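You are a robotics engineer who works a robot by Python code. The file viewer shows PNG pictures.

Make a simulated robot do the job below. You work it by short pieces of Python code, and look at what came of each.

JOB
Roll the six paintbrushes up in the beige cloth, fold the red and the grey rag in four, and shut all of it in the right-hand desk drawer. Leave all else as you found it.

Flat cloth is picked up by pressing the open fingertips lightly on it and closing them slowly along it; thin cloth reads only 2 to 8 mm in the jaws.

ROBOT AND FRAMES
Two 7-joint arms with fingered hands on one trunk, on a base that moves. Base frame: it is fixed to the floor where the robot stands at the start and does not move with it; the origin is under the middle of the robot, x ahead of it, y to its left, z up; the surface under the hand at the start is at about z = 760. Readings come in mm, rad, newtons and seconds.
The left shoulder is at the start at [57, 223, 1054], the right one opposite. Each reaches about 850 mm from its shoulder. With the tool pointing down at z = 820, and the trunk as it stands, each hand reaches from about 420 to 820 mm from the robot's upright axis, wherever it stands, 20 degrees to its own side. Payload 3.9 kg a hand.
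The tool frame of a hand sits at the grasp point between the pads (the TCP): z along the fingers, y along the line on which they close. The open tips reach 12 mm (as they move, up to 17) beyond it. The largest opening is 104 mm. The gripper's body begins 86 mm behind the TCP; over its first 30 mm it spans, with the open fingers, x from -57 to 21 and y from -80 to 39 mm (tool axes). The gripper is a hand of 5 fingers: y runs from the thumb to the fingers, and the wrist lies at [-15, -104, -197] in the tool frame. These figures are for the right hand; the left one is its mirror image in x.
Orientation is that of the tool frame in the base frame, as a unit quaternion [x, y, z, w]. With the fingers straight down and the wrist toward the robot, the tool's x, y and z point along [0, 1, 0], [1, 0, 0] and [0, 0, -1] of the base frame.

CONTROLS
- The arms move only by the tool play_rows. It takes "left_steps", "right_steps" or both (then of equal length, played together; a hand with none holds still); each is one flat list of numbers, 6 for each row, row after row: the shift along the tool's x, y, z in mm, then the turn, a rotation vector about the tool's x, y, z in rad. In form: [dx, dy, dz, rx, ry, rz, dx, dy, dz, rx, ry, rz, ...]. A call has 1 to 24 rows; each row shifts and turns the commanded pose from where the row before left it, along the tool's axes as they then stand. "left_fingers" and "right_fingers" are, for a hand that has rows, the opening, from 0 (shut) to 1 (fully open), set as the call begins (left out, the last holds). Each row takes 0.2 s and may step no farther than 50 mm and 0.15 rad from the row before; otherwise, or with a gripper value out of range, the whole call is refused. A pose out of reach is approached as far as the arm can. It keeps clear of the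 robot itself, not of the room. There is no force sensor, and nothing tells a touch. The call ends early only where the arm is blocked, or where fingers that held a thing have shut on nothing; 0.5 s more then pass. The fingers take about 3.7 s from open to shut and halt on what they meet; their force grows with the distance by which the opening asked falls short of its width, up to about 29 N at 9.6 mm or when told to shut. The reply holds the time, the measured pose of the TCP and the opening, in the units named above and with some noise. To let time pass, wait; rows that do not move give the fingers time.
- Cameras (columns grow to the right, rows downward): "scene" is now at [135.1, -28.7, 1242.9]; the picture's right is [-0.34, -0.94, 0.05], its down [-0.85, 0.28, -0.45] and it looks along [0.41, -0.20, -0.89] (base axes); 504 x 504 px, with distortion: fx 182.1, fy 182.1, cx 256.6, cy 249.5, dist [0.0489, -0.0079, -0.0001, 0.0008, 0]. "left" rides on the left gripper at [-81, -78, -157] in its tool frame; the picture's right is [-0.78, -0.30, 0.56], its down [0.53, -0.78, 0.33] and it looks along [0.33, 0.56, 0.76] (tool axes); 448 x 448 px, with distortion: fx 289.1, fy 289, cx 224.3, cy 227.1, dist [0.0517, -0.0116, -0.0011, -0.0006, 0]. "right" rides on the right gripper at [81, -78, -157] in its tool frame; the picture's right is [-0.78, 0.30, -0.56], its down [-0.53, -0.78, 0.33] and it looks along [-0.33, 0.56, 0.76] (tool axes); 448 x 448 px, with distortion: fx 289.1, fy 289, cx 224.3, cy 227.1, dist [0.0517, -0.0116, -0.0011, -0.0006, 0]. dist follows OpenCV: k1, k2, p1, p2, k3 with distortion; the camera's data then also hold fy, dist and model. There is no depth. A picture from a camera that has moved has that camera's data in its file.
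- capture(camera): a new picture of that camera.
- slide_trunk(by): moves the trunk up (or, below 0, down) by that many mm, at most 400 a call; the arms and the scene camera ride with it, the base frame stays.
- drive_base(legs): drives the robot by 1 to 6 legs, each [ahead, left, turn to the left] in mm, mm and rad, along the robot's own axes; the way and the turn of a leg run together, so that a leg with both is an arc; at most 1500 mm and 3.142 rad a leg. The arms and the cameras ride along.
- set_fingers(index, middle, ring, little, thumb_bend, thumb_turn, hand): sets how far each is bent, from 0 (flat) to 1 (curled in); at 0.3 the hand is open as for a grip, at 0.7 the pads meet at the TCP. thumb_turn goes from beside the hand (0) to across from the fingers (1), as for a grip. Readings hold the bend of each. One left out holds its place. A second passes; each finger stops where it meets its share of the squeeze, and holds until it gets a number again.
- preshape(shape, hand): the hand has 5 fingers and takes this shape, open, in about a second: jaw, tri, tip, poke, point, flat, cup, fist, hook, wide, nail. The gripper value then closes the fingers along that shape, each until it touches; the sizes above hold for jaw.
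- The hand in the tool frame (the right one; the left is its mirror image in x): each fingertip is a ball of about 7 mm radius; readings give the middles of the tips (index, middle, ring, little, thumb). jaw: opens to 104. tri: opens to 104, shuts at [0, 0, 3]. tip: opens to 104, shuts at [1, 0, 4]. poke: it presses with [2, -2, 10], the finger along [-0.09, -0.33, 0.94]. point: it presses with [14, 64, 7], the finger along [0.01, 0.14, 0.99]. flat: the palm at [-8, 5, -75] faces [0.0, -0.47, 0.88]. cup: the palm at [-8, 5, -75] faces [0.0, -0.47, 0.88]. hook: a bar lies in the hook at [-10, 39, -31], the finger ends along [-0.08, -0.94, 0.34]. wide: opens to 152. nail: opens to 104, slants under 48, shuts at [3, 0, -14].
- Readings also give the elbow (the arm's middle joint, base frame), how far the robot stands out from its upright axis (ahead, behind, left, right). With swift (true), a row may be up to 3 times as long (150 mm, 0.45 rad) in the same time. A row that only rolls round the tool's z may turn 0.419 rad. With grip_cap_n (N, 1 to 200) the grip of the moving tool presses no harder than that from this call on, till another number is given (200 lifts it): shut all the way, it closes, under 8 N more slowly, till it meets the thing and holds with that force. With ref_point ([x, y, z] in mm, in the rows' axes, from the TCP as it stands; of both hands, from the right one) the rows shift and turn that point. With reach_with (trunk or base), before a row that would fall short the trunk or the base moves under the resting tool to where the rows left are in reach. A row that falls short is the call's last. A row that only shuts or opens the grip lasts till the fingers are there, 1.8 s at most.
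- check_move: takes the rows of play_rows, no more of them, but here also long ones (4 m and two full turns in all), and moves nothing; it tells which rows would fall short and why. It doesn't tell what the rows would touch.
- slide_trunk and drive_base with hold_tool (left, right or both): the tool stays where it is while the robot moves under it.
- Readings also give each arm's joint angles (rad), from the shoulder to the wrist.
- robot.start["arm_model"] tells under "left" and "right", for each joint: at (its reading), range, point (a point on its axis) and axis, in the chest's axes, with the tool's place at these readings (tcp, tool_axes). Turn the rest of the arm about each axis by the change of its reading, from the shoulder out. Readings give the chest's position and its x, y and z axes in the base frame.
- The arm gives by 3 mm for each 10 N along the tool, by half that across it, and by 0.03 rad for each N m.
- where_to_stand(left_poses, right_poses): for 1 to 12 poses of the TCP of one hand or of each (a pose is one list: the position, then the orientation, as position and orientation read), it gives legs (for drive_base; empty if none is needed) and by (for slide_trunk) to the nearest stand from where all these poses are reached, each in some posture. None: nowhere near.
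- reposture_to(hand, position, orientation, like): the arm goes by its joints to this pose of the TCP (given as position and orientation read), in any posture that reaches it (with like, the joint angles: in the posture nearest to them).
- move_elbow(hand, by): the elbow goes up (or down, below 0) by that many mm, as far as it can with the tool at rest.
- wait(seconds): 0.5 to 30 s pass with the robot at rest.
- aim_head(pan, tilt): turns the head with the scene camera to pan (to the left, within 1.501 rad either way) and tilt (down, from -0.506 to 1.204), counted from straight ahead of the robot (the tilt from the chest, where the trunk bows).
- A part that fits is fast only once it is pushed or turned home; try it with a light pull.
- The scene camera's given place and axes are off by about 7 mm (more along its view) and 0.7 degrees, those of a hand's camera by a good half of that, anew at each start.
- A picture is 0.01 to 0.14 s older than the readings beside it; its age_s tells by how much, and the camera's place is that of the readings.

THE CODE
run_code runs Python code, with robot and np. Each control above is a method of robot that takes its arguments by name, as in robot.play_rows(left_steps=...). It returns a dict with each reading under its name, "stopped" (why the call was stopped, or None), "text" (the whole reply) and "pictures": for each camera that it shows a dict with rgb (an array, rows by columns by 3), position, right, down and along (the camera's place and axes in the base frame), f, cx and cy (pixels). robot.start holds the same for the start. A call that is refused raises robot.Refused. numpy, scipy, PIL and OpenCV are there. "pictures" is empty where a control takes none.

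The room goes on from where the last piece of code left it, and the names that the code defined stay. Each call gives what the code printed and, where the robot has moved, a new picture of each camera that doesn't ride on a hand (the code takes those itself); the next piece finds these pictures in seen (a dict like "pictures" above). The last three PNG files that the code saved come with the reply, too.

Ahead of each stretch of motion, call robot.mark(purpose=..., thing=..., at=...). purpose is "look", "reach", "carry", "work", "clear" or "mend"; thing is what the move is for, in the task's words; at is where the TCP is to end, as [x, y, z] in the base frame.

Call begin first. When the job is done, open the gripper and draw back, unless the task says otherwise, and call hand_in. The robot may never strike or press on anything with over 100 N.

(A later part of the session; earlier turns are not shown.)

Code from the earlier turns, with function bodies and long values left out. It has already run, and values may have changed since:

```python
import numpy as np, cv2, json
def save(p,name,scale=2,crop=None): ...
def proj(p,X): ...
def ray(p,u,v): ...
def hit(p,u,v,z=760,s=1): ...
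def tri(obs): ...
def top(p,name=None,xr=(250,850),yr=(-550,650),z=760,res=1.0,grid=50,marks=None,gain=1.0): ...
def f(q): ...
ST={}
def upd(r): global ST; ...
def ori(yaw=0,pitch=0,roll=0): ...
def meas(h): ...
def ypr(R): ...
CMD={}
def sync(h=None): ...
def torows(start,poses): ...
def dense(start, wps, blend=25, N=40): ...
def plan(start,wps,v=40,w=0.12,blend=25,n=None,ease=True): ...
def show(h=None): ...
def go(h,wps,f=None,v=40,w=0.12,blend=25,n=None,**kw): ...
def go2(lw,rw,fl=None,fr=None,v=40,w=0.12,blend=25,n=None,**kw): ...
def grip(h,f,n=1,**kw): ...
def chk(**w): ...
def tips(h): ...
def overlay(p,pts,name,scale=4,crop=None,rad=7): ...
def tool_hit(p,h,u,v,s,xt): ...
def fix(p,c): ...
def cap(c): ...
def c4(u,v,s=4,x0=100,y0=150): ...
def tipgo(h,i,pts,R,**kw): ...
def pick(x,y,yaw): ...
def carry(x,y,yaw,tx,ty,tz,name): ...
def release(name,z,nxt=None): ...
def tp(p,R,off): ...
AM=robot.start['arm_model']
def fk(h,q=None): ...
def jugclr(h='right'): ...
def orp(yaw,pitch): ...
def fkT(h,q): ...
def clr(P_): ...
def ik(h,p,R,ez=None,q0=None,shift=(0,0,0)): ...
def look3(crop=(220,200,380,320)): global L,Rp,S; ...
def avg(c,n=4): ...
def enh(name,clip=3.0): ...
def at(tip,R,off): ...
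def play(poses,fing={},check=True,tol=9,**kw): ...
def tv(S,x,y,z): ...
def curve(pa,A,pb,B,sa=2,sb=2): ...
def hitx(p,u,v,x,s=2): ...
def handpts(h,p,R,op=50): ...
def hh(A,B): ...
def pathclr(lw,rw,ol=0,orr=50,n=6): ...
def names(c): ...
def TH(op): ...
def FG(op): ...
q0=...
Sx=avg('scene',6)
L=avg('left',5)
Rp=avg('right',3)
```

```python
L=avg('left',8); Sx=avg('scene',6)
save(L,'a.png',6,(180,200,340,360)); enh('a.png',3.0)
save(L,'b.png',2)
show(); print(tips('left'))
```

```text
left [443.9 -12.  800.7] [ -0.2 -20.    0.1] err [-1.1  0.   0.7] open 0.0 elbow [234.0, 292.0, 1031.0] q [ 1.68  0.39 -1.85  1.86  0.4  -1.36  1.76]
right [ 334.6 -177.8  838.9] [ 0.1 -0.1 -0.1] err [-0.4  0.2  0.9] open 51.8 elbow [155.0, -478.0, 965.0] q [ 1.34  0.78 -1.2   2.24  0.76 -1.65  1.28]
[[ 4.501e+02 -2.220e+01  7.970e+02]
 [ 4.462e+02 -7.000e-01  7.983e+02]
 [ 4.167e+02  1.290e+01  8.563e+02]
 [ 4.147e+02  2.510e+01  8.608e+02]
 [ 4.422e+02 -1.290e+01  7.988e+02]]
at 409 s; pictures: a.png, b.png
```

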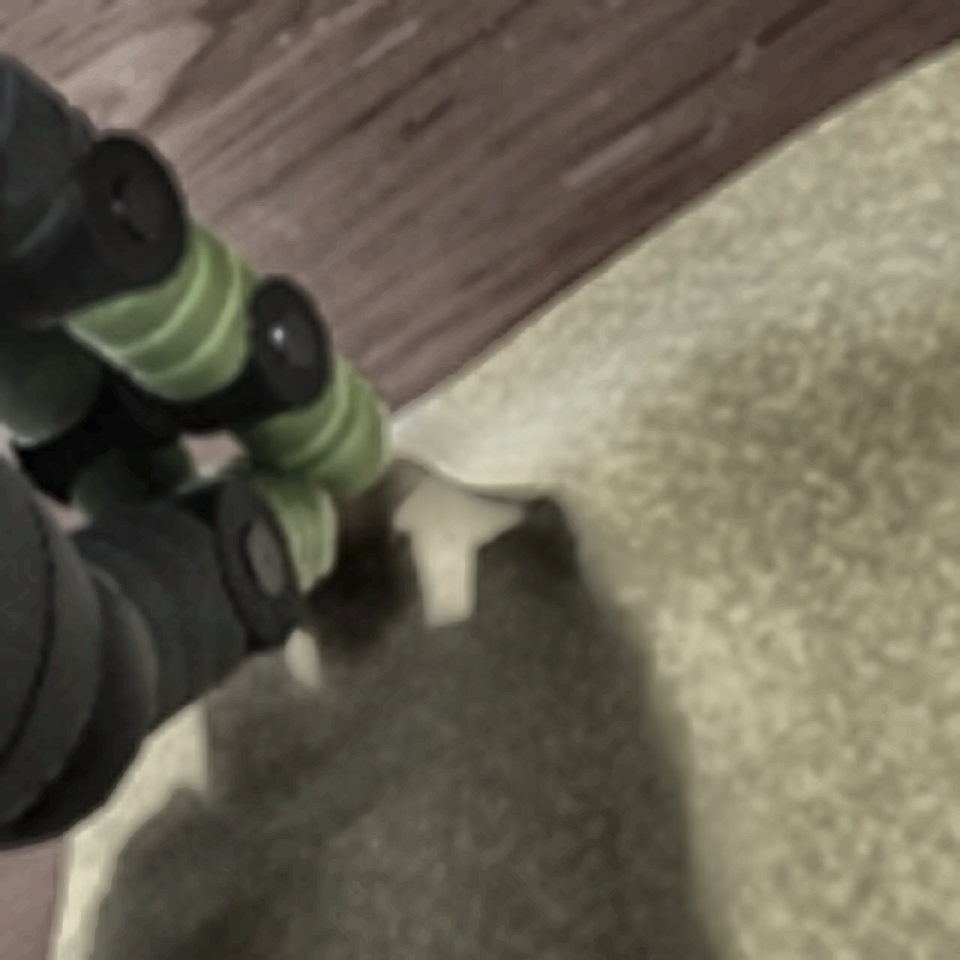

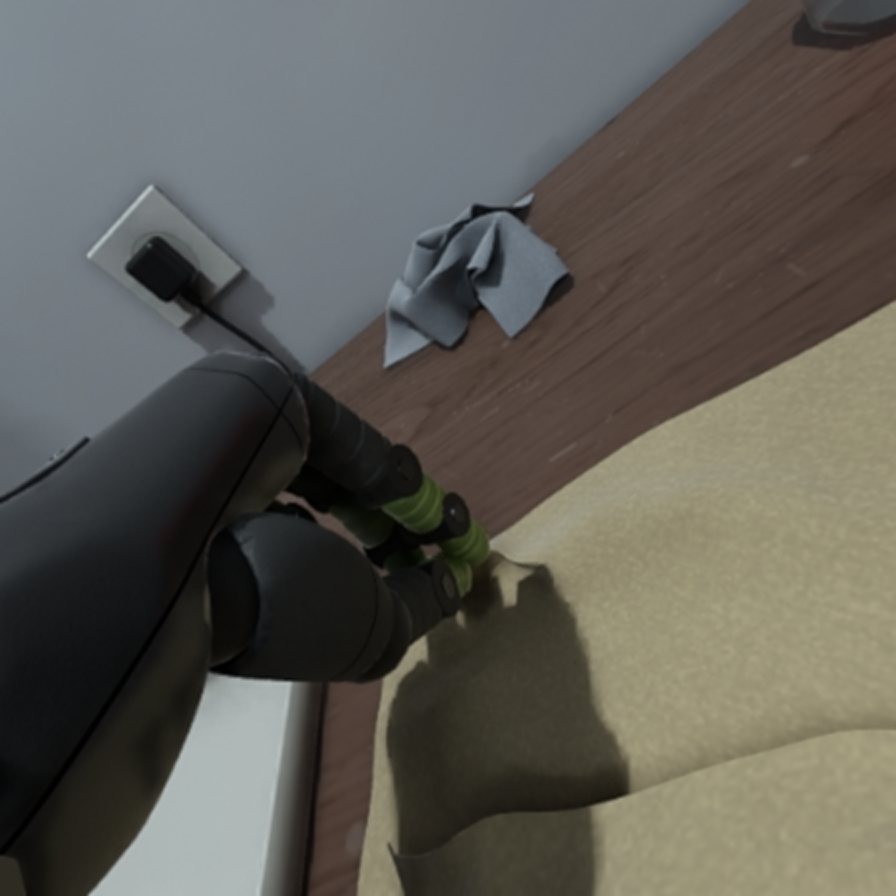

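```python
rg=np.array(AM['right']['range'])
def iks(h,p,R,shift=(0,0,0),n=10,seed=0):
    rng=np.random.default_rng(seed); out=[]
    for i in range(n):
        q0=np.array(ST[h+'_joint angles']) if i==0 else np.clip(np.array([1.5,0.6,-1.4,1.5,0.8,-1.2,0.8])+rng.normal(0,1,7)*[.4,.4,.5,.4,1.3,.5,1.3],rg[:,0]+.02,rg[:,1]-.02)
        q,e,P_=ik(h,np.array(p,float),R,q0=q0,shift=shift)
        if e<2: out.append((q,P_))
    return out
for yaw in (-45,-60,-75,-90):
    for p in ([476,-155,771],[400,-155,850],[305,-155,790]):
        q,e,P_=ik('right',np.array(p,float),orp(yaw,0))
        print(yaw,p,round(e,1),np.round(q,2),np.round(P_[3]),clr(P_), hh(handpts('left',[p[0],-15,p[2]],orp(-90,0),50),handpts('right',p,orp(yaw,0),50))[0])
for p in ([476,-15,771],[400,-15,850],[305,-15,790]):
    q,e,P_=ik('left',np.array(p,float),orp(-90,0)); print(p,round(e,1),np.round(q,2),np.round(P_[3]))
print(ST["right joints allow a turn about the tool's z of"],ST["left joints allow a turn about the tool's z of"])
```

```text
-45 [476, -155, 771] 0.0 [ 1.36  0.32 -1.27  1.45  0.55 -1.83  1.72] [ 227. -345.  940.] 30 11
-45 [400, -155, 850] 0.0 [ 1.61  0.44 -1.43  1.81  0.89 -2.    1.98] [ 233. -382. 1016.] 54 11
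-45 [305, -155, 790] 0.0 [ 1.6   0.48 -1.65  2.13  0.95 -2.    2.36] [ 227. -394. 1009.] 77 11
-60 [476, -155, 771] 0.0 [ 1.37  0.23 -1.25  1.32  0.55 -1.95  1.89] [ 234. -316.  940.] 34 12
-60 [400, -155, 850] 0.0 [ 1.75  0.37 -1.6   1.7   1.1  -2.    2.28] [ 243. -361. 1055.] 65 12
-60 [305, -155, 790] 0.0 [ 1.7   0.4  -1.74  2.02  1.15 -2.    2.64] [ 239. -371. 1035.] 72 12
-75 [476, -155, 771] 0.0 [ 1.45  0.16 -1.35  1.15  0.71 -2.    2.14] [ 245. -294.  964.] 34 19
-75 [400, -155, 850] 0.0 [ 1.84  0.3  -1.71  1.57  1.3  -2.    2.51] [ 248. -338. 1080.] 76 19
-75 [305, -155, 790] 0.0 [ 1.74  0.35 -1.78  1.92  1.33 -2.    2.86] [ 245. -354. 1048.] 70 19
-90 [476, -155, 771] 0.0 [ 1.55  0.09 -1.49  0.96  0.94 -2.    2.36] [ 253. -270.  990.] 38 16
-90 [400, -155, 850] 0.0 [ 1.89  0.23 -1.79  1.44  1.48 -2.    2.71] [ 251. -318. 1094.] 85 16
-90 [305, -155, 790] 12.8 [ 1.75  0.32 -1.79  1.77  1.47 -2.    2.99] [ 248. -346. 1052.] 63 16
[476, -15, 771] 0.0 [ 1.36  0.24 -1.03  0.98  1.55 -1.33 -1.  ] [233. 246. 940.]
[400, -15, 850] 0.0 [ 1.41  0.44 -1.08  1.47  1.61 -1.36 -0.64] [222. 307. 963.]
[305, -15, 790] 0.0 [ 1.39  0.63 -1.33  1.87  1.56 -1.08 -0.43] [191. 363. 961.]
[2.094, -4.189] [1.222, -1.745]
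at 409 s; pictures: none, as the robot has not moved
```

```python
def lvl(op): return -np.degrees(1.1/(14+op))
lw=[([450,-5,815],orp(-25,-14)),([468,10,805],ori(-90,lvl(44)))]
print(pathclr(lw,[CMD['right']]*2,44,52))
robot.mark(purpose='mend',thing='pinch the far edge of the beige cloth again',at=[470,10,771])
go('left',lw,f=44/104,v=20,w=0.14)
show(); print(tips('left'))
L=avg('left',4); Rp=avg('right',4)
top(L,'a.png',xr=(350,520),yr=(-140,80),z=761,res=0.25,grid=20); enh('a.png',3.0)
top(Rp,'b.png',xr=(280,520),yr=(-240,80),z=761,res=0.35,grid=20); enh('b.png',3.0)
```

```text
[40, 38, 37, 37, 39, 60, 88, 118, 149, 151]
left [466.7   9.9 805.6] [-90.   -1.1   0.1] err [-1.3 -0.1  0.6] open 45.1 elbow [233.0, 292.0, 1035.0] q [ 1.68  0.4  -1.66  1.08  2.16 -1.06 -1.08]
right [ 334.4 -177.5  838.8] [ 0.2 -0.1 -0.2] err [-0.6  0.5  0.8] open 51.8 elbow [154.0, -478.0, 965.0] q [ 1.34  0.78 -1.21  2.24  0.76 -1.65  1.28]
[[458.1 -19.  802.4]
 [474.7 -19.1 802.6]
 [491.3  18.2 861.2]
 [502.9  19.1 867. ]
 [466.7  39.9 802.3]]
at 412 s; pictures: scene, a.png, b.png
```

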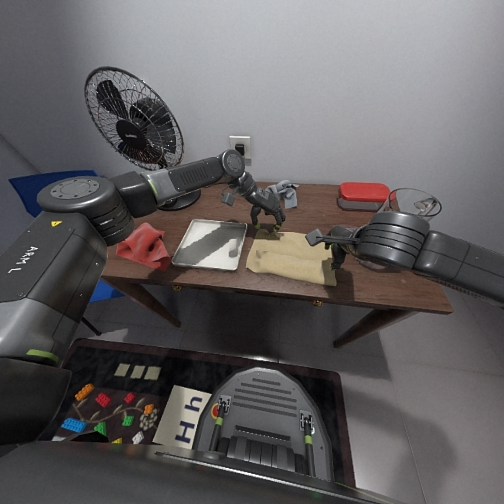

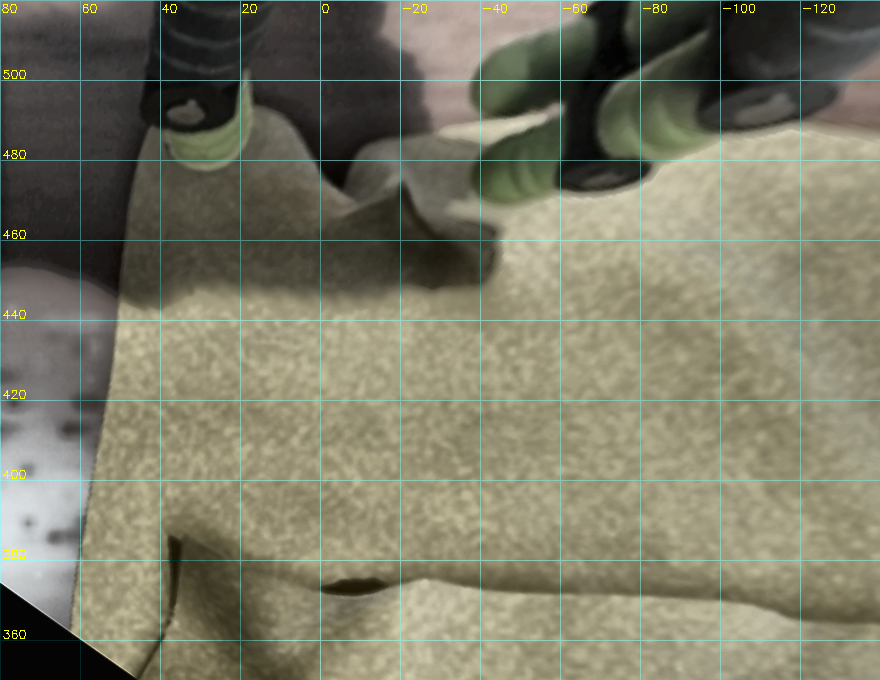

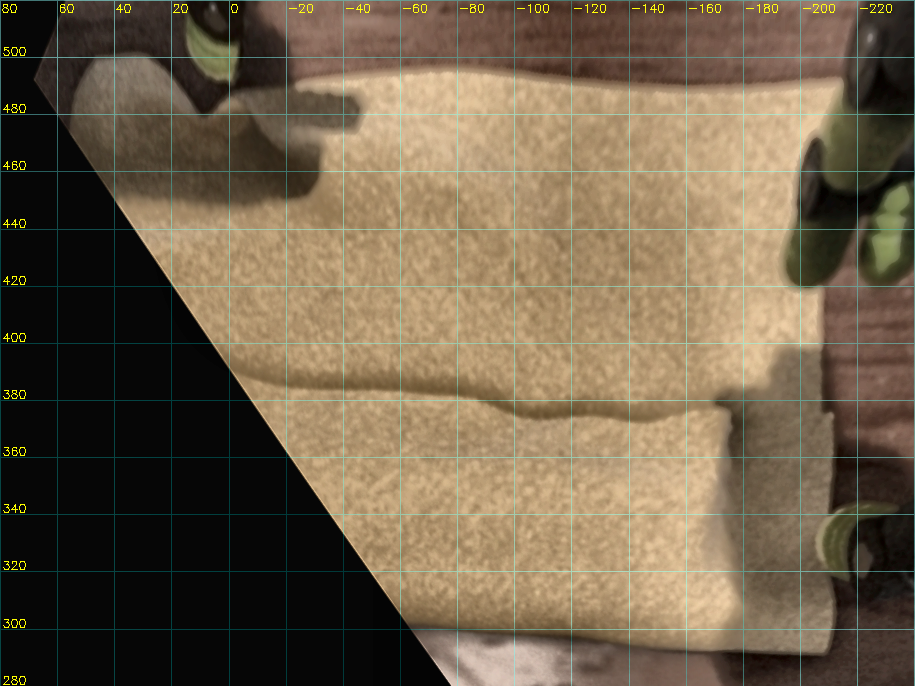

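```python
go('left',[([468,-3,786],ori(-90,lvl(44))),([468,-3,770],ori(-90,lvl(44)))],v=[14,6],blend=5)
show(); print(tips('left'))
go('left',[([468,-3,770.2],ori(-90,-3.0))],f=0,n=9,grip_cap_n=15)
show(); print(tips('left'))
L=avg('left',3); Rp=avg('right',3)
save(L,'a.png',4,(150,180,370,400)); save(Rp,'b.png',4,(0,20,220,240)); enh('a.png',2.0); enh('b.png',2.0)
```

```text
left [466.7  -3.6 772.7] [-89.9  -1.1   0.1] err [-1.3 -0.6  2.7] open 44.6 elbow [236.0, 278.0, 1019.0] q [ 1.63  0.35 -1.69  1.03  2.16 -1.01 -1.11]
right [ 334.3 -177.8  838.7] [ 0.1 -0.1 -0.2] err [-0.7  0.2  0.7] open 51.8 elbow [154.0, -478.0, 966.0] q [ 1.34  0.78 -1.21  2.23  0.76 -1.65  1.28]
[[458.2 -32.5 769.5]
 [474.8 -32.5 769.7]
 [491.3   4.8 828.3]
 [502.9   5.7 834.1]
 [466.9  26.7 769.1]]
left [467.6  -3.4 773.8] [-89.7  -3.1  -0.1] err [-0.4 -0.4  3.6] open 0.0 elbow [235.0, 281.0, 1014.0] q [ 1.61  0.36 -1.66  1.02  2.18 -1.01 -1.13]
right [ 334.4 -177.7  838.7] [ 0.1 -0.1 -0.2] err [-0.6  0.3  0.7] open 51.8 elbow [154.0, -478.0, 966.0] q [ 1.34  0.78 -1.21  2.23  0.76 -1.65  1.28]
[[457.8  -5.2 769.7]
 [477.4  -7.5 768.8]
 [491.8   7.3 831.7]
 [503.9   8.8 836.5]
 [468.5   8.3 768.8]]
at 417 s; pictures: scene, a.png, b.png
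```

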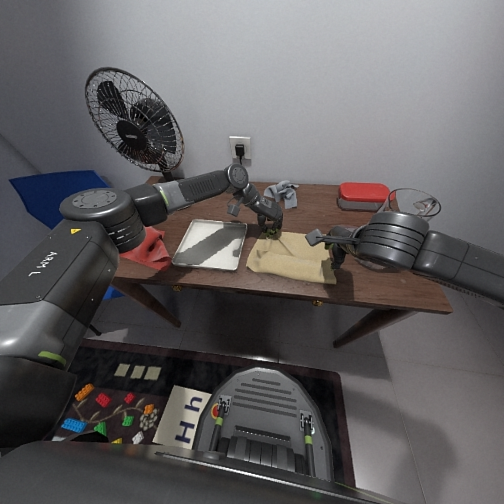

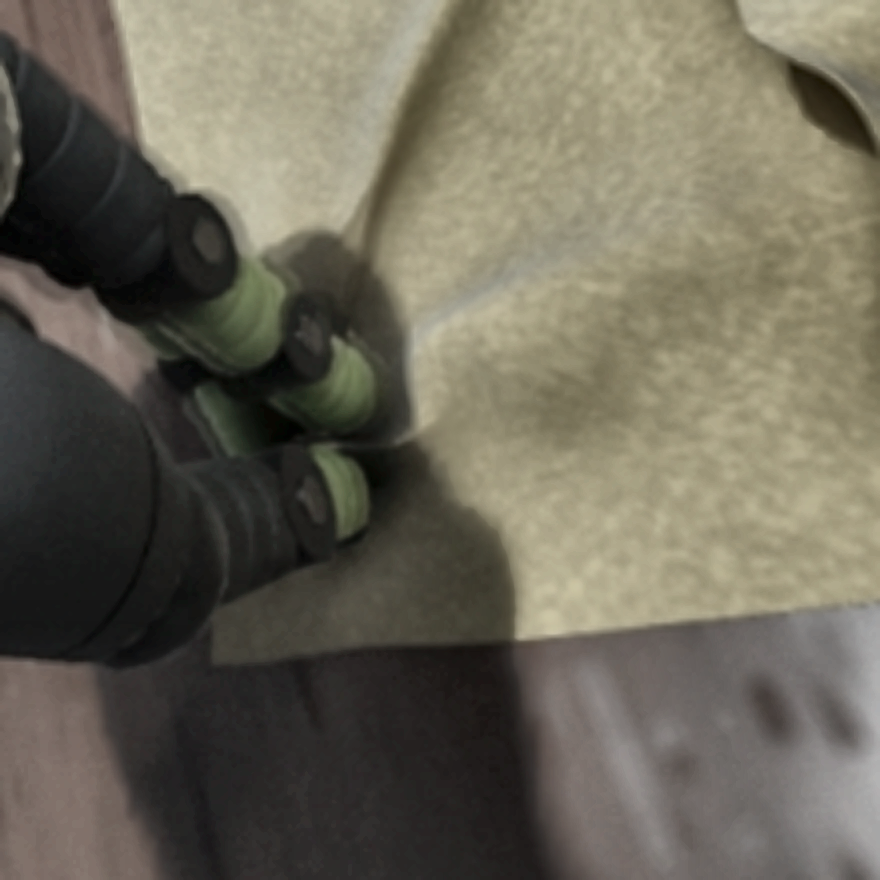

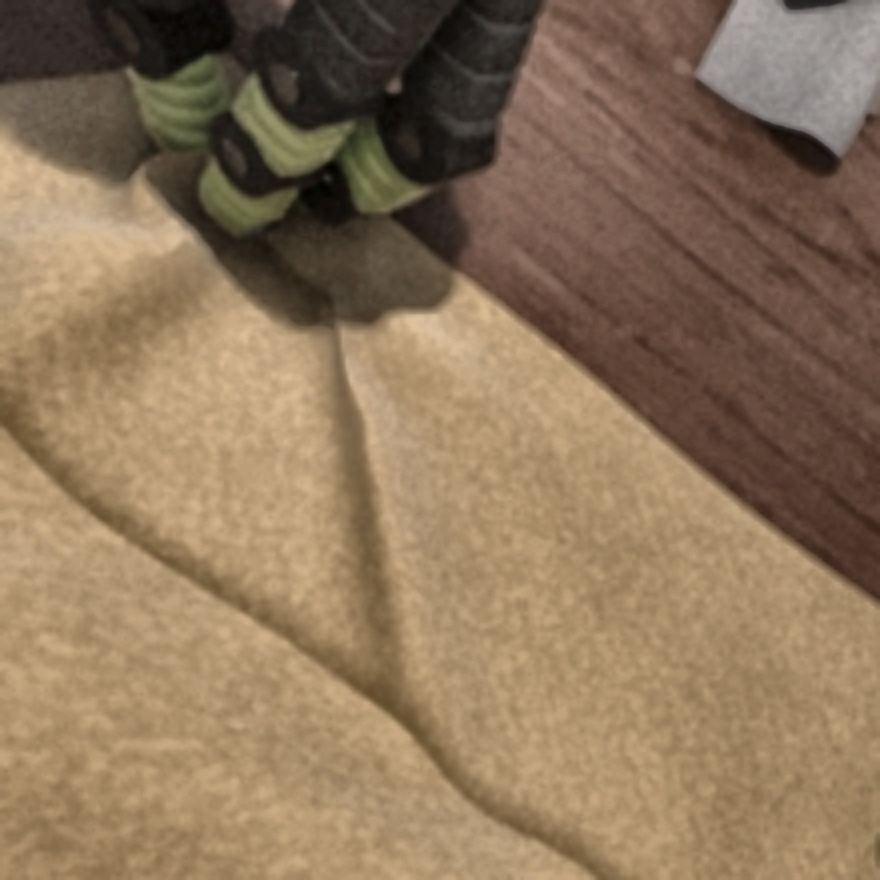

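```python
lw=[([467,-3,776],ori(-90,-3)),([466,-3,780],ori(-90,-3))]
rw=[([405,-170,835],orp(-35,0)),([468,-166,803],ori(-70,lvl(44)))]
print(pathclr(lw,rw,0,44)); chk(left=lw,right=rw+[([468,-166,770],ori(-70,lvl(44)))])
q0=None
for p_,R_ in rw:
    q0,e,P_=ik('right',np.array(p_,float),R_,q0=q0); print(np.round(q0,2),round(e,1),np.round(P_[3]),clr(P_))
for yy in (-166,-150,-140):
    print(hh(handpts('left',[466,-3,780],ori(-90,-3),0),handpts('right',[468,yy,771],ori(-70,-1),44)))
Rp=avg('right',4); top(Rp,'b.png',xr=(280,520),yr=(-240,80),z=761,res=0.35,grid=20); enh('b.png',3.0)
```

```text
[142, 137, 123, 110, 99, 80, 64, 54, 48, 45]
Traceback (most recent call last):
  File "code128", line 3, in <module>
    print(pathclr(lw,rw,0,44)); chk(left=lw,right=rw+[([468,-166,770],ori(-70,lvl(44)))])
                                ~~~^^^^^^^^^^^^^^^^^^^^^^^^^^^^^^^^^^^^^^^^^^^^^^^^^^^^^^
  File "code6", line 83, in chk
    r=robot.check_move(**a); print(r['text']); return r
Refused: give rows for one hand, or as many for the one as for the other
at 417 s; pictures: none, as the robot has not moved
```

```python
chk(right=rw+[([468,-166,770],ori(-70,lvl(44)))])
q0=None
for p_,R_ in rw:
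    q0,e,P_=ik('right',np.array(p_,float),R_,q0=q0); print(np.round(q0,2),round(e,1),np.round(P_[3]),clr(P_))
for yy in (-166,-150,-140):
    print(hh(handpts('left',[466,-3,780],ori(-90,-3),0),handpts('right',[468,yy,771],ori(-70,-1),44)))
Rp=avg('right',4); top(Rp,'b.png',xr=(280,520),yr=(-240,80),z=761,res=0.35,grid=20); enh('b.png',3.0)
```

```text
every row is in reach
right fingertips at the last pose, as now bent (base frame): [[487.0, -201.0, 768.0], [471.0, -206.0, 768.0], [441.0, -166.0, 827.0], [430.0, -170.0, 833.0], [456.0, -141.0, 767.0]]
[ 1.39  0.49 -1.21  1.87  0.66 -1.98  1.67] 0.0 [ 212. -399.  958.] 52
[ 1.55  0.24 -1.44  1.3   0.82 -2.    2.13] 0.0 [ 247. -320.  994.] 25
(20, [502.0, -16.0, 881.0], [517.0, -62.0, 927.0])
(10, [502.0, -16.0, 881.0], [517.0, -46.0, 927.0])
(5, [502.0, -16.0, 881.0], [517.0, -36.0, 927.0])
at 417 s; pictures: scene, b.png
```

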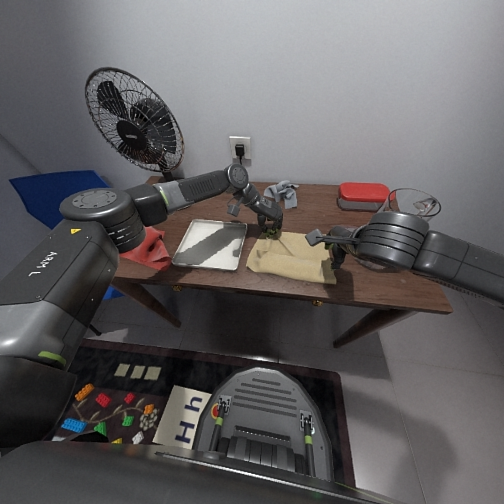

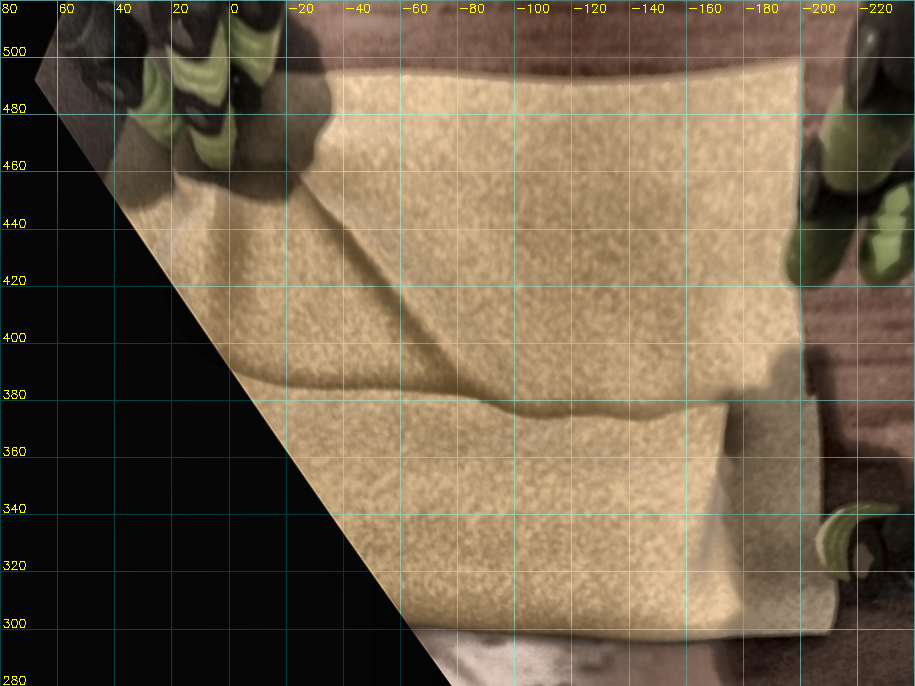

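```python
lw=[([467,-3,776],ori(-90,-8)),([466,-3,781],ori(-90,-16))]
rw=[([405,-168,835],orp(-35,0)),([469,-157,800],ori(-70,lvl(44)))]
c=pathclr(lw,rw,0,44); print(c, hh(handpts('left',*lw[-1],0),handpts('right',[461,-137,771],ori(-70,-3),0)))
robot.mark(purpose='reach',thing='far edge of the beige cloth',at=[469,-157,771])
go2(lw,rw,fr=44/104,v=22,w=0.12)
show(); print(tips('right'),jugclr())
Rp=avg('right',4); top(Rp,'b.png',xr=(350,520),yr=(-230,0),z=761,res=0.25,grid=20); enh('b.png',3.0)
L=avg('left',3); save(L,'a.png',2)
```

```text
[142, 137, 131, 120, 101, 81, 66, 56, 52, 49] (8, [502.0, 7.0, 882.0], [508.0, -28.0, 924.0])
left [465.6  -2.1 780.7] [-89.9 -16.2   0.1] err [-0.4  0.9 -0.3] open 0.0 elbow [220.0, 307.0, 985.0] q [ 1.5   0.44 -1.52  1.04  2.31 -1.   -1.31]
right [ 468.9 -156.6  801.1] [-69.7  -1.2  -0.2] err [-0.1  0.4  1.1] open 43.5 elbow [247.0, -310.0, 1024.0] q [ 1.64  0.21 -1.63  1.25  0.99 -1.89  2.2 ]
[[ 487.  -180.4  797.3]
 [ 470.5 -186.8  798.3]
 [ 443.6 -157.6  856.7]
 [ 431.3 -160.4  863.3]
 [ 458.3 -128.6  797.7]] (29, array([ 319., -235., 1010.]))
at 423 s; pictures: scene, b.png, a.png
```

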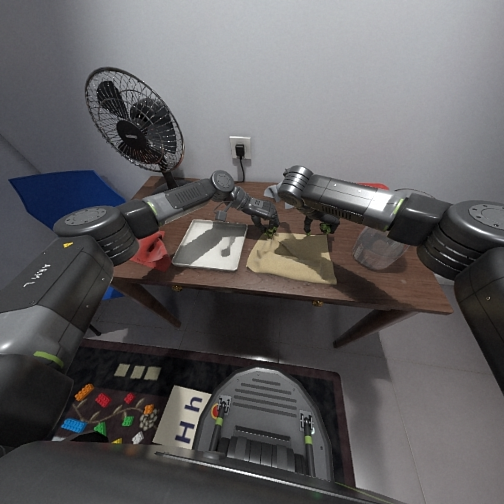

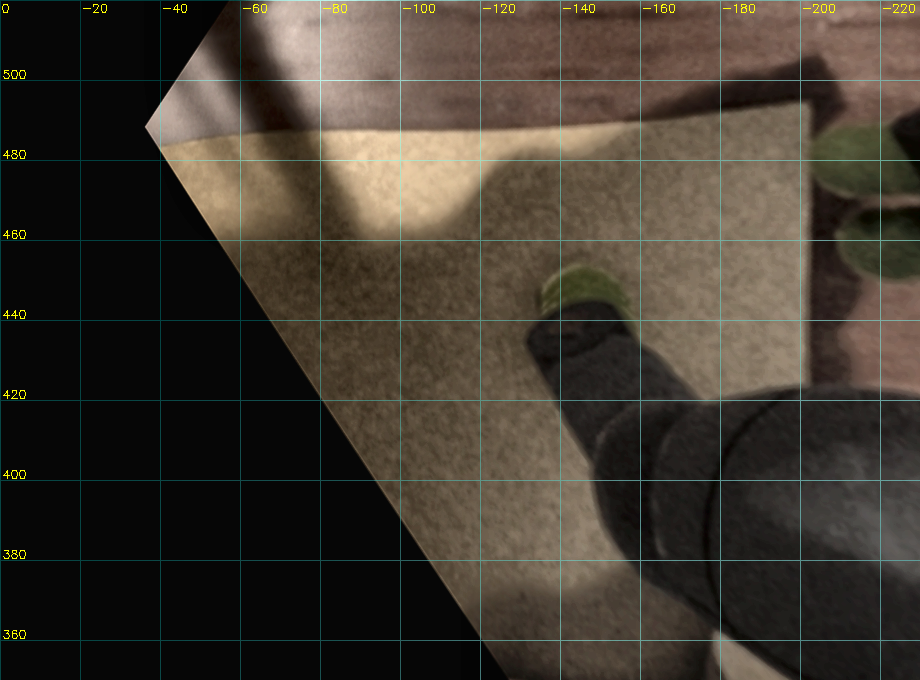

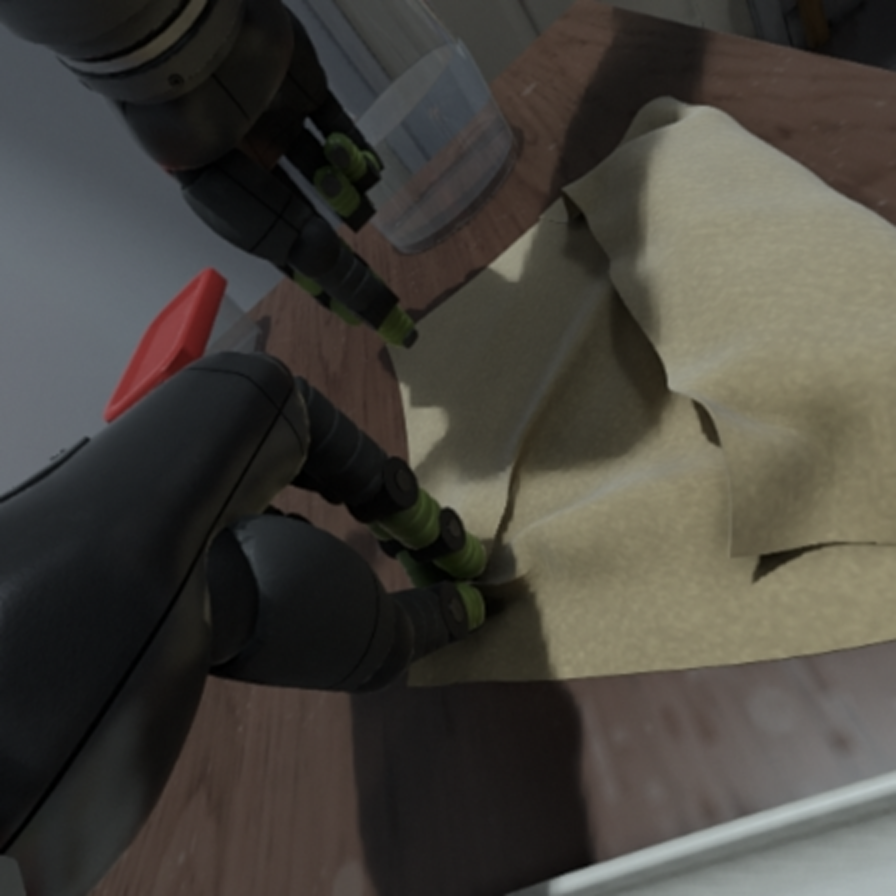

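```python
go2([([466,-3,782],ori(-90,-20)),([466,-3,783],ori(-90,-24))],[([468,-157,785],ori(-70,lvl(44))),([468,-157,770],ori(-70,lvl(44)))],v=[12,6],blend=5)
show(); print(tips('right'),jugclr())
print(hh(handpts('left',*CMD['left'],0),handpts('right',[462,-140,771],ori(-70,-3),0)))
go('right',[([462,-140,770.2],ori(-70,-3))],f=0,n=9,grip_cap_n=15)
show(); print(tips('right'))
L=avg('left',3); Rp=avg('right',3)
save(Rp,'a.png',4,(80,150,300,370)); save(L,'b.png',4,(120,80,340,300)); enh('a.png',2.0); enh('b.png',2.0)
```

```text
left [465.4  -3.6 782.5] [-90.1 -24.    0.2] err [-0.6 -0.6 -0.5] open 0.0 elbow [212.0, 311.0, 964.0] q [ 1.42  0.46 -1.42  1.01  2.38 -1.02 -1.42]
right [ 468.  -157.   772.5] [-69.7  -1.1  -0.2] err [0.  0.  2.5] open 42.2 elbow [245.0, -308.0, 1008.0] q [ 1.59  0.2  -1.64  1.23  0.95 -1.85  2.22]
[[ 486.1 -180.8  768.6]
 [ 469.6 -187.2  769.6]
 [ 442.7 -158.1  828.1]
 [ 430.5 -160.9  834.7]
 [ 458.4 -129.8  768.3]] (26, array([ 317., -234.,  989.]))
(21, [502.0, 21.0, 882.0], [509.0, -31.0, 924.0])
left [465.2  -3.1 783. ] [-90.  -24.    0.3] err [-0.8 -0.1  0. ] open 0.0 elbow [212.0, 312.0, 964.0] q [ 1.42  0.46 -1.42  1.02  2.38 -1.02 -1.42]
right [ 461.8 -139.3  773.1] [-69.7  -2.9  -0.1] err [-0.2  0.7  2.9] open 0.0 elbow [247.0, -292.0, 1006.0] q [ 1.59  0.15 -1.65  1.22  0.94 -1.89  2.25]
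[[ 472.2 -137.4  768.8]
 [ 453.5 -143.9  768.1]
 [ 435.8 -138.9  828.4]
 [ 423.4 -141.5  834.8]
 [ 459.3 -134.2  768.7]]
at 433 s; pictures: scene, a.png, b.png
```

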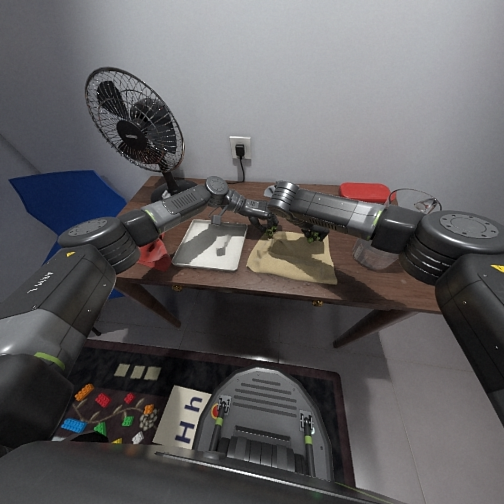

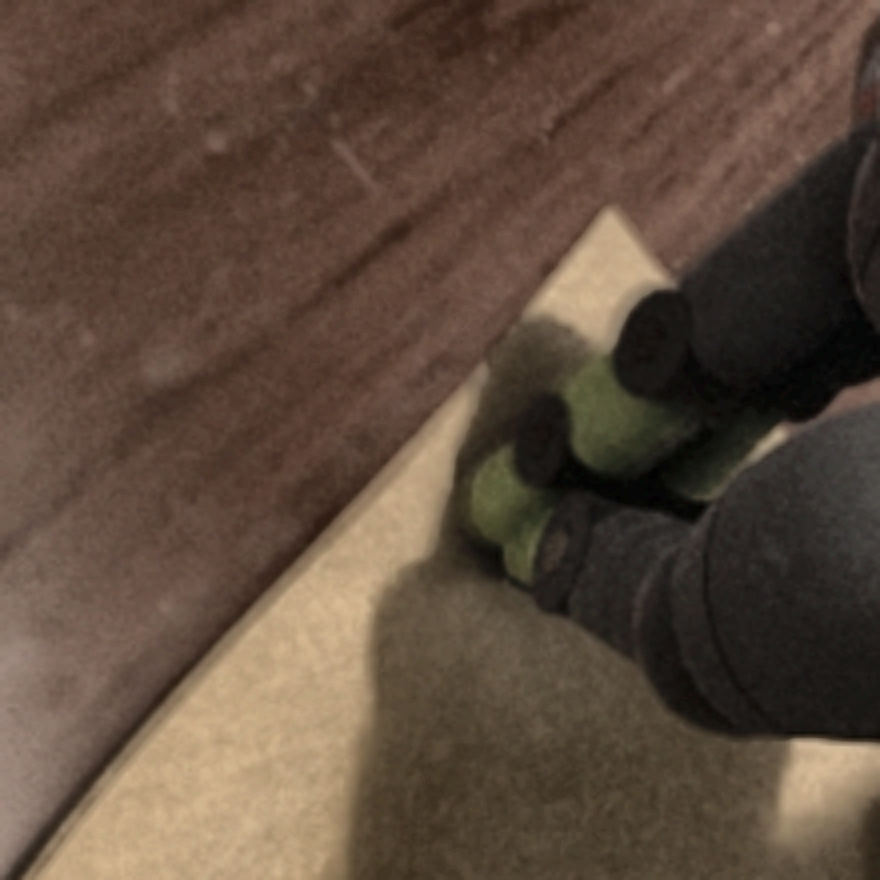

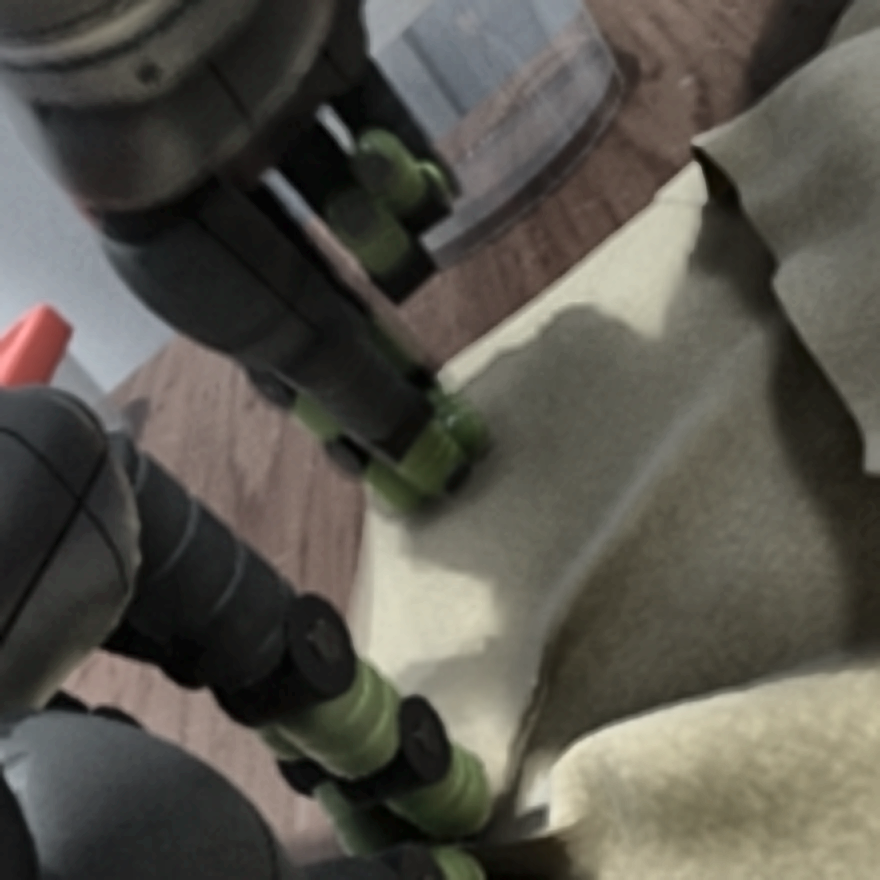

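```python
Rp=avg('right',4); top(Rp,'b.png',xr=(350,520),yr=(-230,0),z=761,res=0.25,grid=20); enh('b.png',3.0)
L=avg('left',4); top(L,'a.png',xr=(280,520),yr=(-240,80),z=761,res=0.35,grid=20); enh('a.png',3.0)
print(ST['right_fingertips'],ST['right_bend'])
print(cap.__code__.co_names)
r=robot.capture(camera='right'); print([k for k in r.keys()]); print(r['text'][:600])
```

```text
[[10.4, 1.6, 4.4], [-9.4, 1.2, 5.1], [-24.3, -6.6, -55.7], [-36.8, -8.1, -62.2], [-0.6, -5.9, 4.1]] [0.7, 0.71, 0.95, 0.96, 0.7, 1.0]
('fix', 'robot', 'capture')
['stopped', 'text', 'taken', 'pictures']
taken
at 440 s; pictures: b.png, a.png
```

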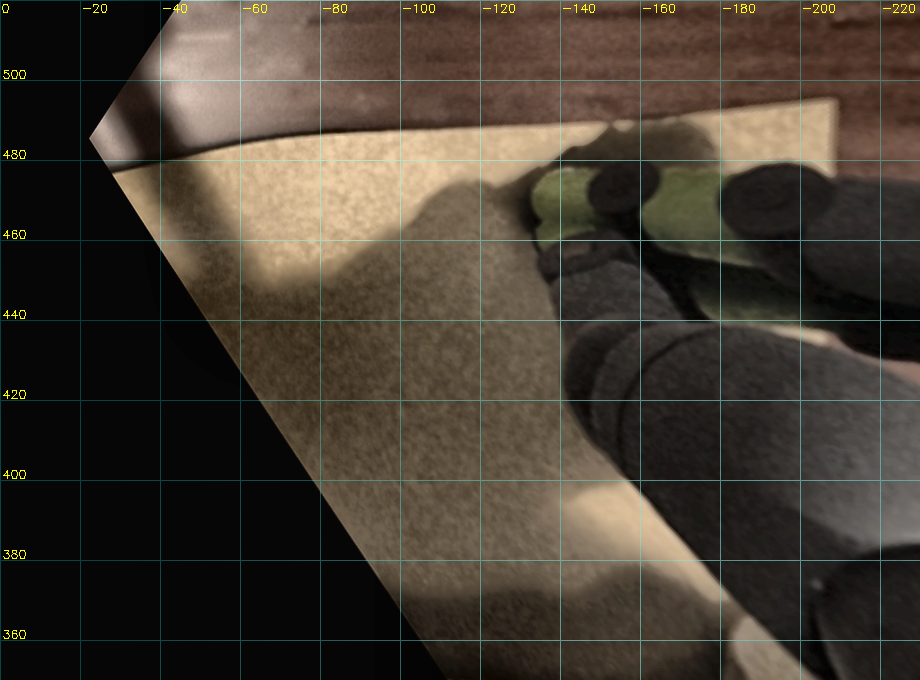

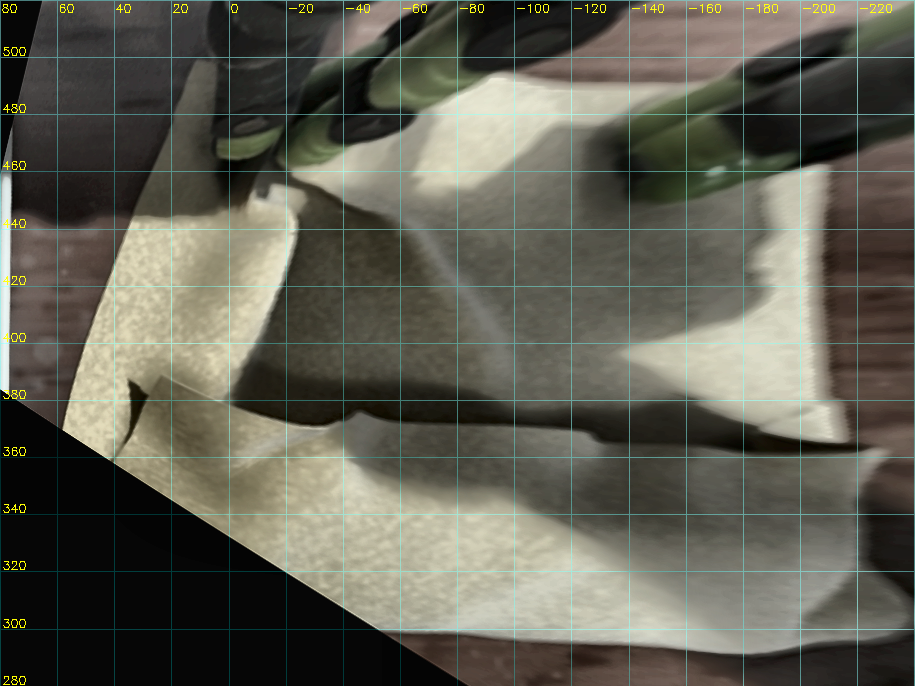

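```python
robot.mark(purpose='mend',thing='pinch the far edge of the beige cloth again',at=[462,-140,771])
go('right',[([462,-141,778],ori(-70,-1)),([469,-163,779],ori(-70,0.2))],f=54/104,v=3.2,blend=3)
show(); print(tips('right'),jugclr())
go('right',[([469,-163,770.3],ori(-70,0.2))],v=5)
show(); print(tips('right'),ST['right_fingertips'])
```

```text
left [465.1  -3.2 782.7] [-90.1 -24.    0.2] err [-0.9 -0.2 -0.3] open 0.0 elbow [213.0, 313.0, 968.0] q [ 1.43  0.47 -1.45  1.02  2.41 -1.01 -1.43]
right [ 468.8 -162.6  779.7] [-69.7   0.3   0.2] err [-0.2  0.4  0.7] open 53.9 elbow [244.0, -319.0, 1013.0] q [ 1.61  0.23 -1.63  1.26  0.97 -1.84  2.21]
[[ 488.2 -191.6  775.6]
 [ 471.2 -197.2  774.3]
 [ 443.7 -165.2  835.4]
 [ 431.4 -168.1  841.8]
 [ 456.8 -129.4  776.8]] (20, array([ 317., -245.,  996.]))
left [465.   -3.1 782.9] [-90.  -24.    0.3] err [-1.  -0.1 -0.1] open 0.0 elbow [213.0, 313.0, 968.0] q [ 1.43  0.46 -1.45  1.02  2.41 -1.01 -1.43]
right [ 468.5 -162.7  771.8] [-69.7   0.2   0.2] err [-0.5  0.3  1.5] open 53.9 elbow [244.0, -318.0, 1009.0] q [ 1.6   0.23 -1.64  1.25  0.96 -1.83  2.22]
[[ 487.9 -191.7  767.8]
 [ 471.3 -197.9  768.6]
 [ 443.3 -165.2  827.5]
 [ 431.1 -168.1  833.9]
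 [ 456.5 -129.5  768.8]] [[8.1, 33.9, 3.9], [-9.6, 34.0, 3.1], [-24.3, -6.6, -55.7], [-36.8, -8.1, -62.2], [0.2, -35.3, 3.1]]
at 444 s; pictures: scene
```

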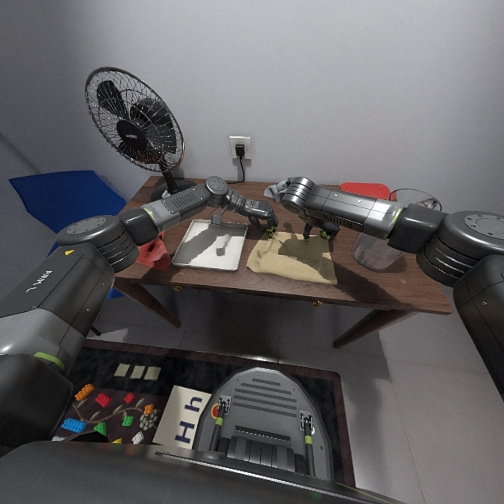

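```python
go('right',[([465.5,-153,769.9],ori(-70,0.2))],f=30/104,n=5,grip_cap_n=15)
show(); print(tips('right'),ST['right_fingertips'])
L=avg('left',3); Rp=avg('right',3)
save(Rp,'a.png',4,(80,150,300,370)); save(L,'b.png',4,(120,80,340,300)); enh('a.png',2.0); enh('b.png',2.0)
```

```text
STOPPED: stopped in row 5 (right hand): the held thing left the tool; the commanded pose is now the measured one
t: 449.4
left_position: [465.0, -2.9, 783.1]
left_orientation: [0.978, 0.001, 0.003, 0.208]
left_opening: 0.0
left_shape: tri
left_bend: [0.7, 0.71, 1.0, 1.0, 0.7, 1.0]
left_fingertips: [[-8.5, 1.9, 3.6], [7.2, 3.6, 4.7], [25.1, -4.8, -66.0], [37.2, -4.9, -69.8], [-1.2, -12.6, 4.6]]
left_joint angles: [1.433, 0.464, -1.449, 1.021, 2.414, -1.007, -1.431]
left_elbow: [213.0, 313.0, 968.0]
right_position: [464.9, -152.6, 771.9]
right_orientation: [0.984, 0.176, 0.002, -0.002]
right_opening: 26.2
right_shape: tri
right_bend: [0.59, 0.59, 0.95, 0.97, 0.62, 1.0]
right_fingertips: [[9.2, 21.6, 4.2], [-8.7, 20.8, 4.5], [-24.3, -6.6, -55.7], [-36.4, -7.8, -62.4], [0.5, -21.0, 3.8]]
right_joint angles: [1.592, 0.211, -1.632, 1.248, 0.963, -1.847, 2.229]
right_elbow: [245.0, -311.0, 1007.0]
right joints allow a turn about the tool's z of: [0.873, -3.491]
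trunk travel left (down, up): [-178.0, 213.0]
robot x, y, heading: [-131.8, -40.2, -0.002]
stands out: [660.0, 420.0, 420.0, 340.0]
chest position: [-112.9, -38.2, 1065.7]
chest axes: [[0.9864, -0.0008, -0.1645], [0.0007, 1.0, -0.0006], [0.1645, 0.0005, 0.9864]]
head pan, tilt: [0.15, 0.75]
stopped in row 5 (right hand): the held thing left the tool; the commanded pose is now the measured one
left [465.   -2.9 783.1] [-90.  -24.    0.3] err [-1.   0.1  0.1] open 0.0 elbow [213.0, 313.0, 968.0] q [ 1.43  0.46 -1.45  1.02  2.41 -1.01 -1.43]
right [ 464.9 -152.6  771.9] [-69.7   0.2   0.3] err [-0.6  0.4  2. ] open 26.2 elbow [245.0, -311.0, 1007.0] q [ 1.59  0.21 -1.63  1.25  0.96 -1.85  2.23]
Traceback (most recent call last):
  File "code134", line 1, in <module>
    go('right',[([465.5,-153,769.9],ori(-70,0.2))],f=30/104,n=5,grip_cap_n=15)
    ~~^^^^^^^^^^^^^^^^^^^^^^^^^^^^^^^^^^^^^^^^^^^^^^^^^^^^^^^^^^^^^^^^^^^^^^^^
  File "code6", line 74, in go
    return play({h:plan(CMD[h],wps,v,w,blend,n)},{h:f},**kw)
  File "code62", line 18, in play
    raise RuntimeError('stopped or short')
RuntimeError: stopped or short
at 450 s; pictures: scene
```

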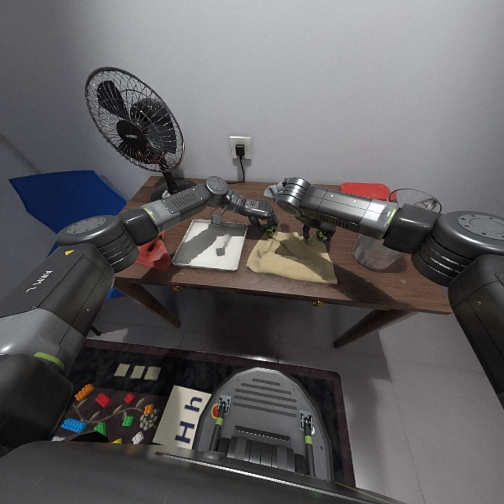

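```python
print({k:(np.round(v[0],1)) for k,v in CMD.items()})
L=avg('left',3); Rp=avg('right',3)
save(Rp,'a.png',4,(80,150,300,370)); save(L,'b.png',4,(120,80,340,300)); enh('a.png',2.0); enh('b.png',2.0)
top(Rp,'c.png',xr=(350,520),yr=(-230,0),z=761,res=0.25,grid=20); enh('c.png',3.0)
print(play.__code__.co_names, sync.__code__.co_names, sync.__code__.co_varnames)
```

```text
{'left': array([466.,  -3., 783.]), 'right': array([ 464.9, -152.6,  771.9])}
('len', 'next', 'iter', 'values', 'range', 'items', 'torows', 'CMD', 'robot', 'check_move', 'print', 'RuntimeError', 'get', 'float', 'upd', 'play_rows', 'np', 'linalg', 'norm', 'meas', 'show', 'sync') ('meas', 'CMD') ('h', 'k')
at 454 s; pictures: a.png, b.png, c.png
```

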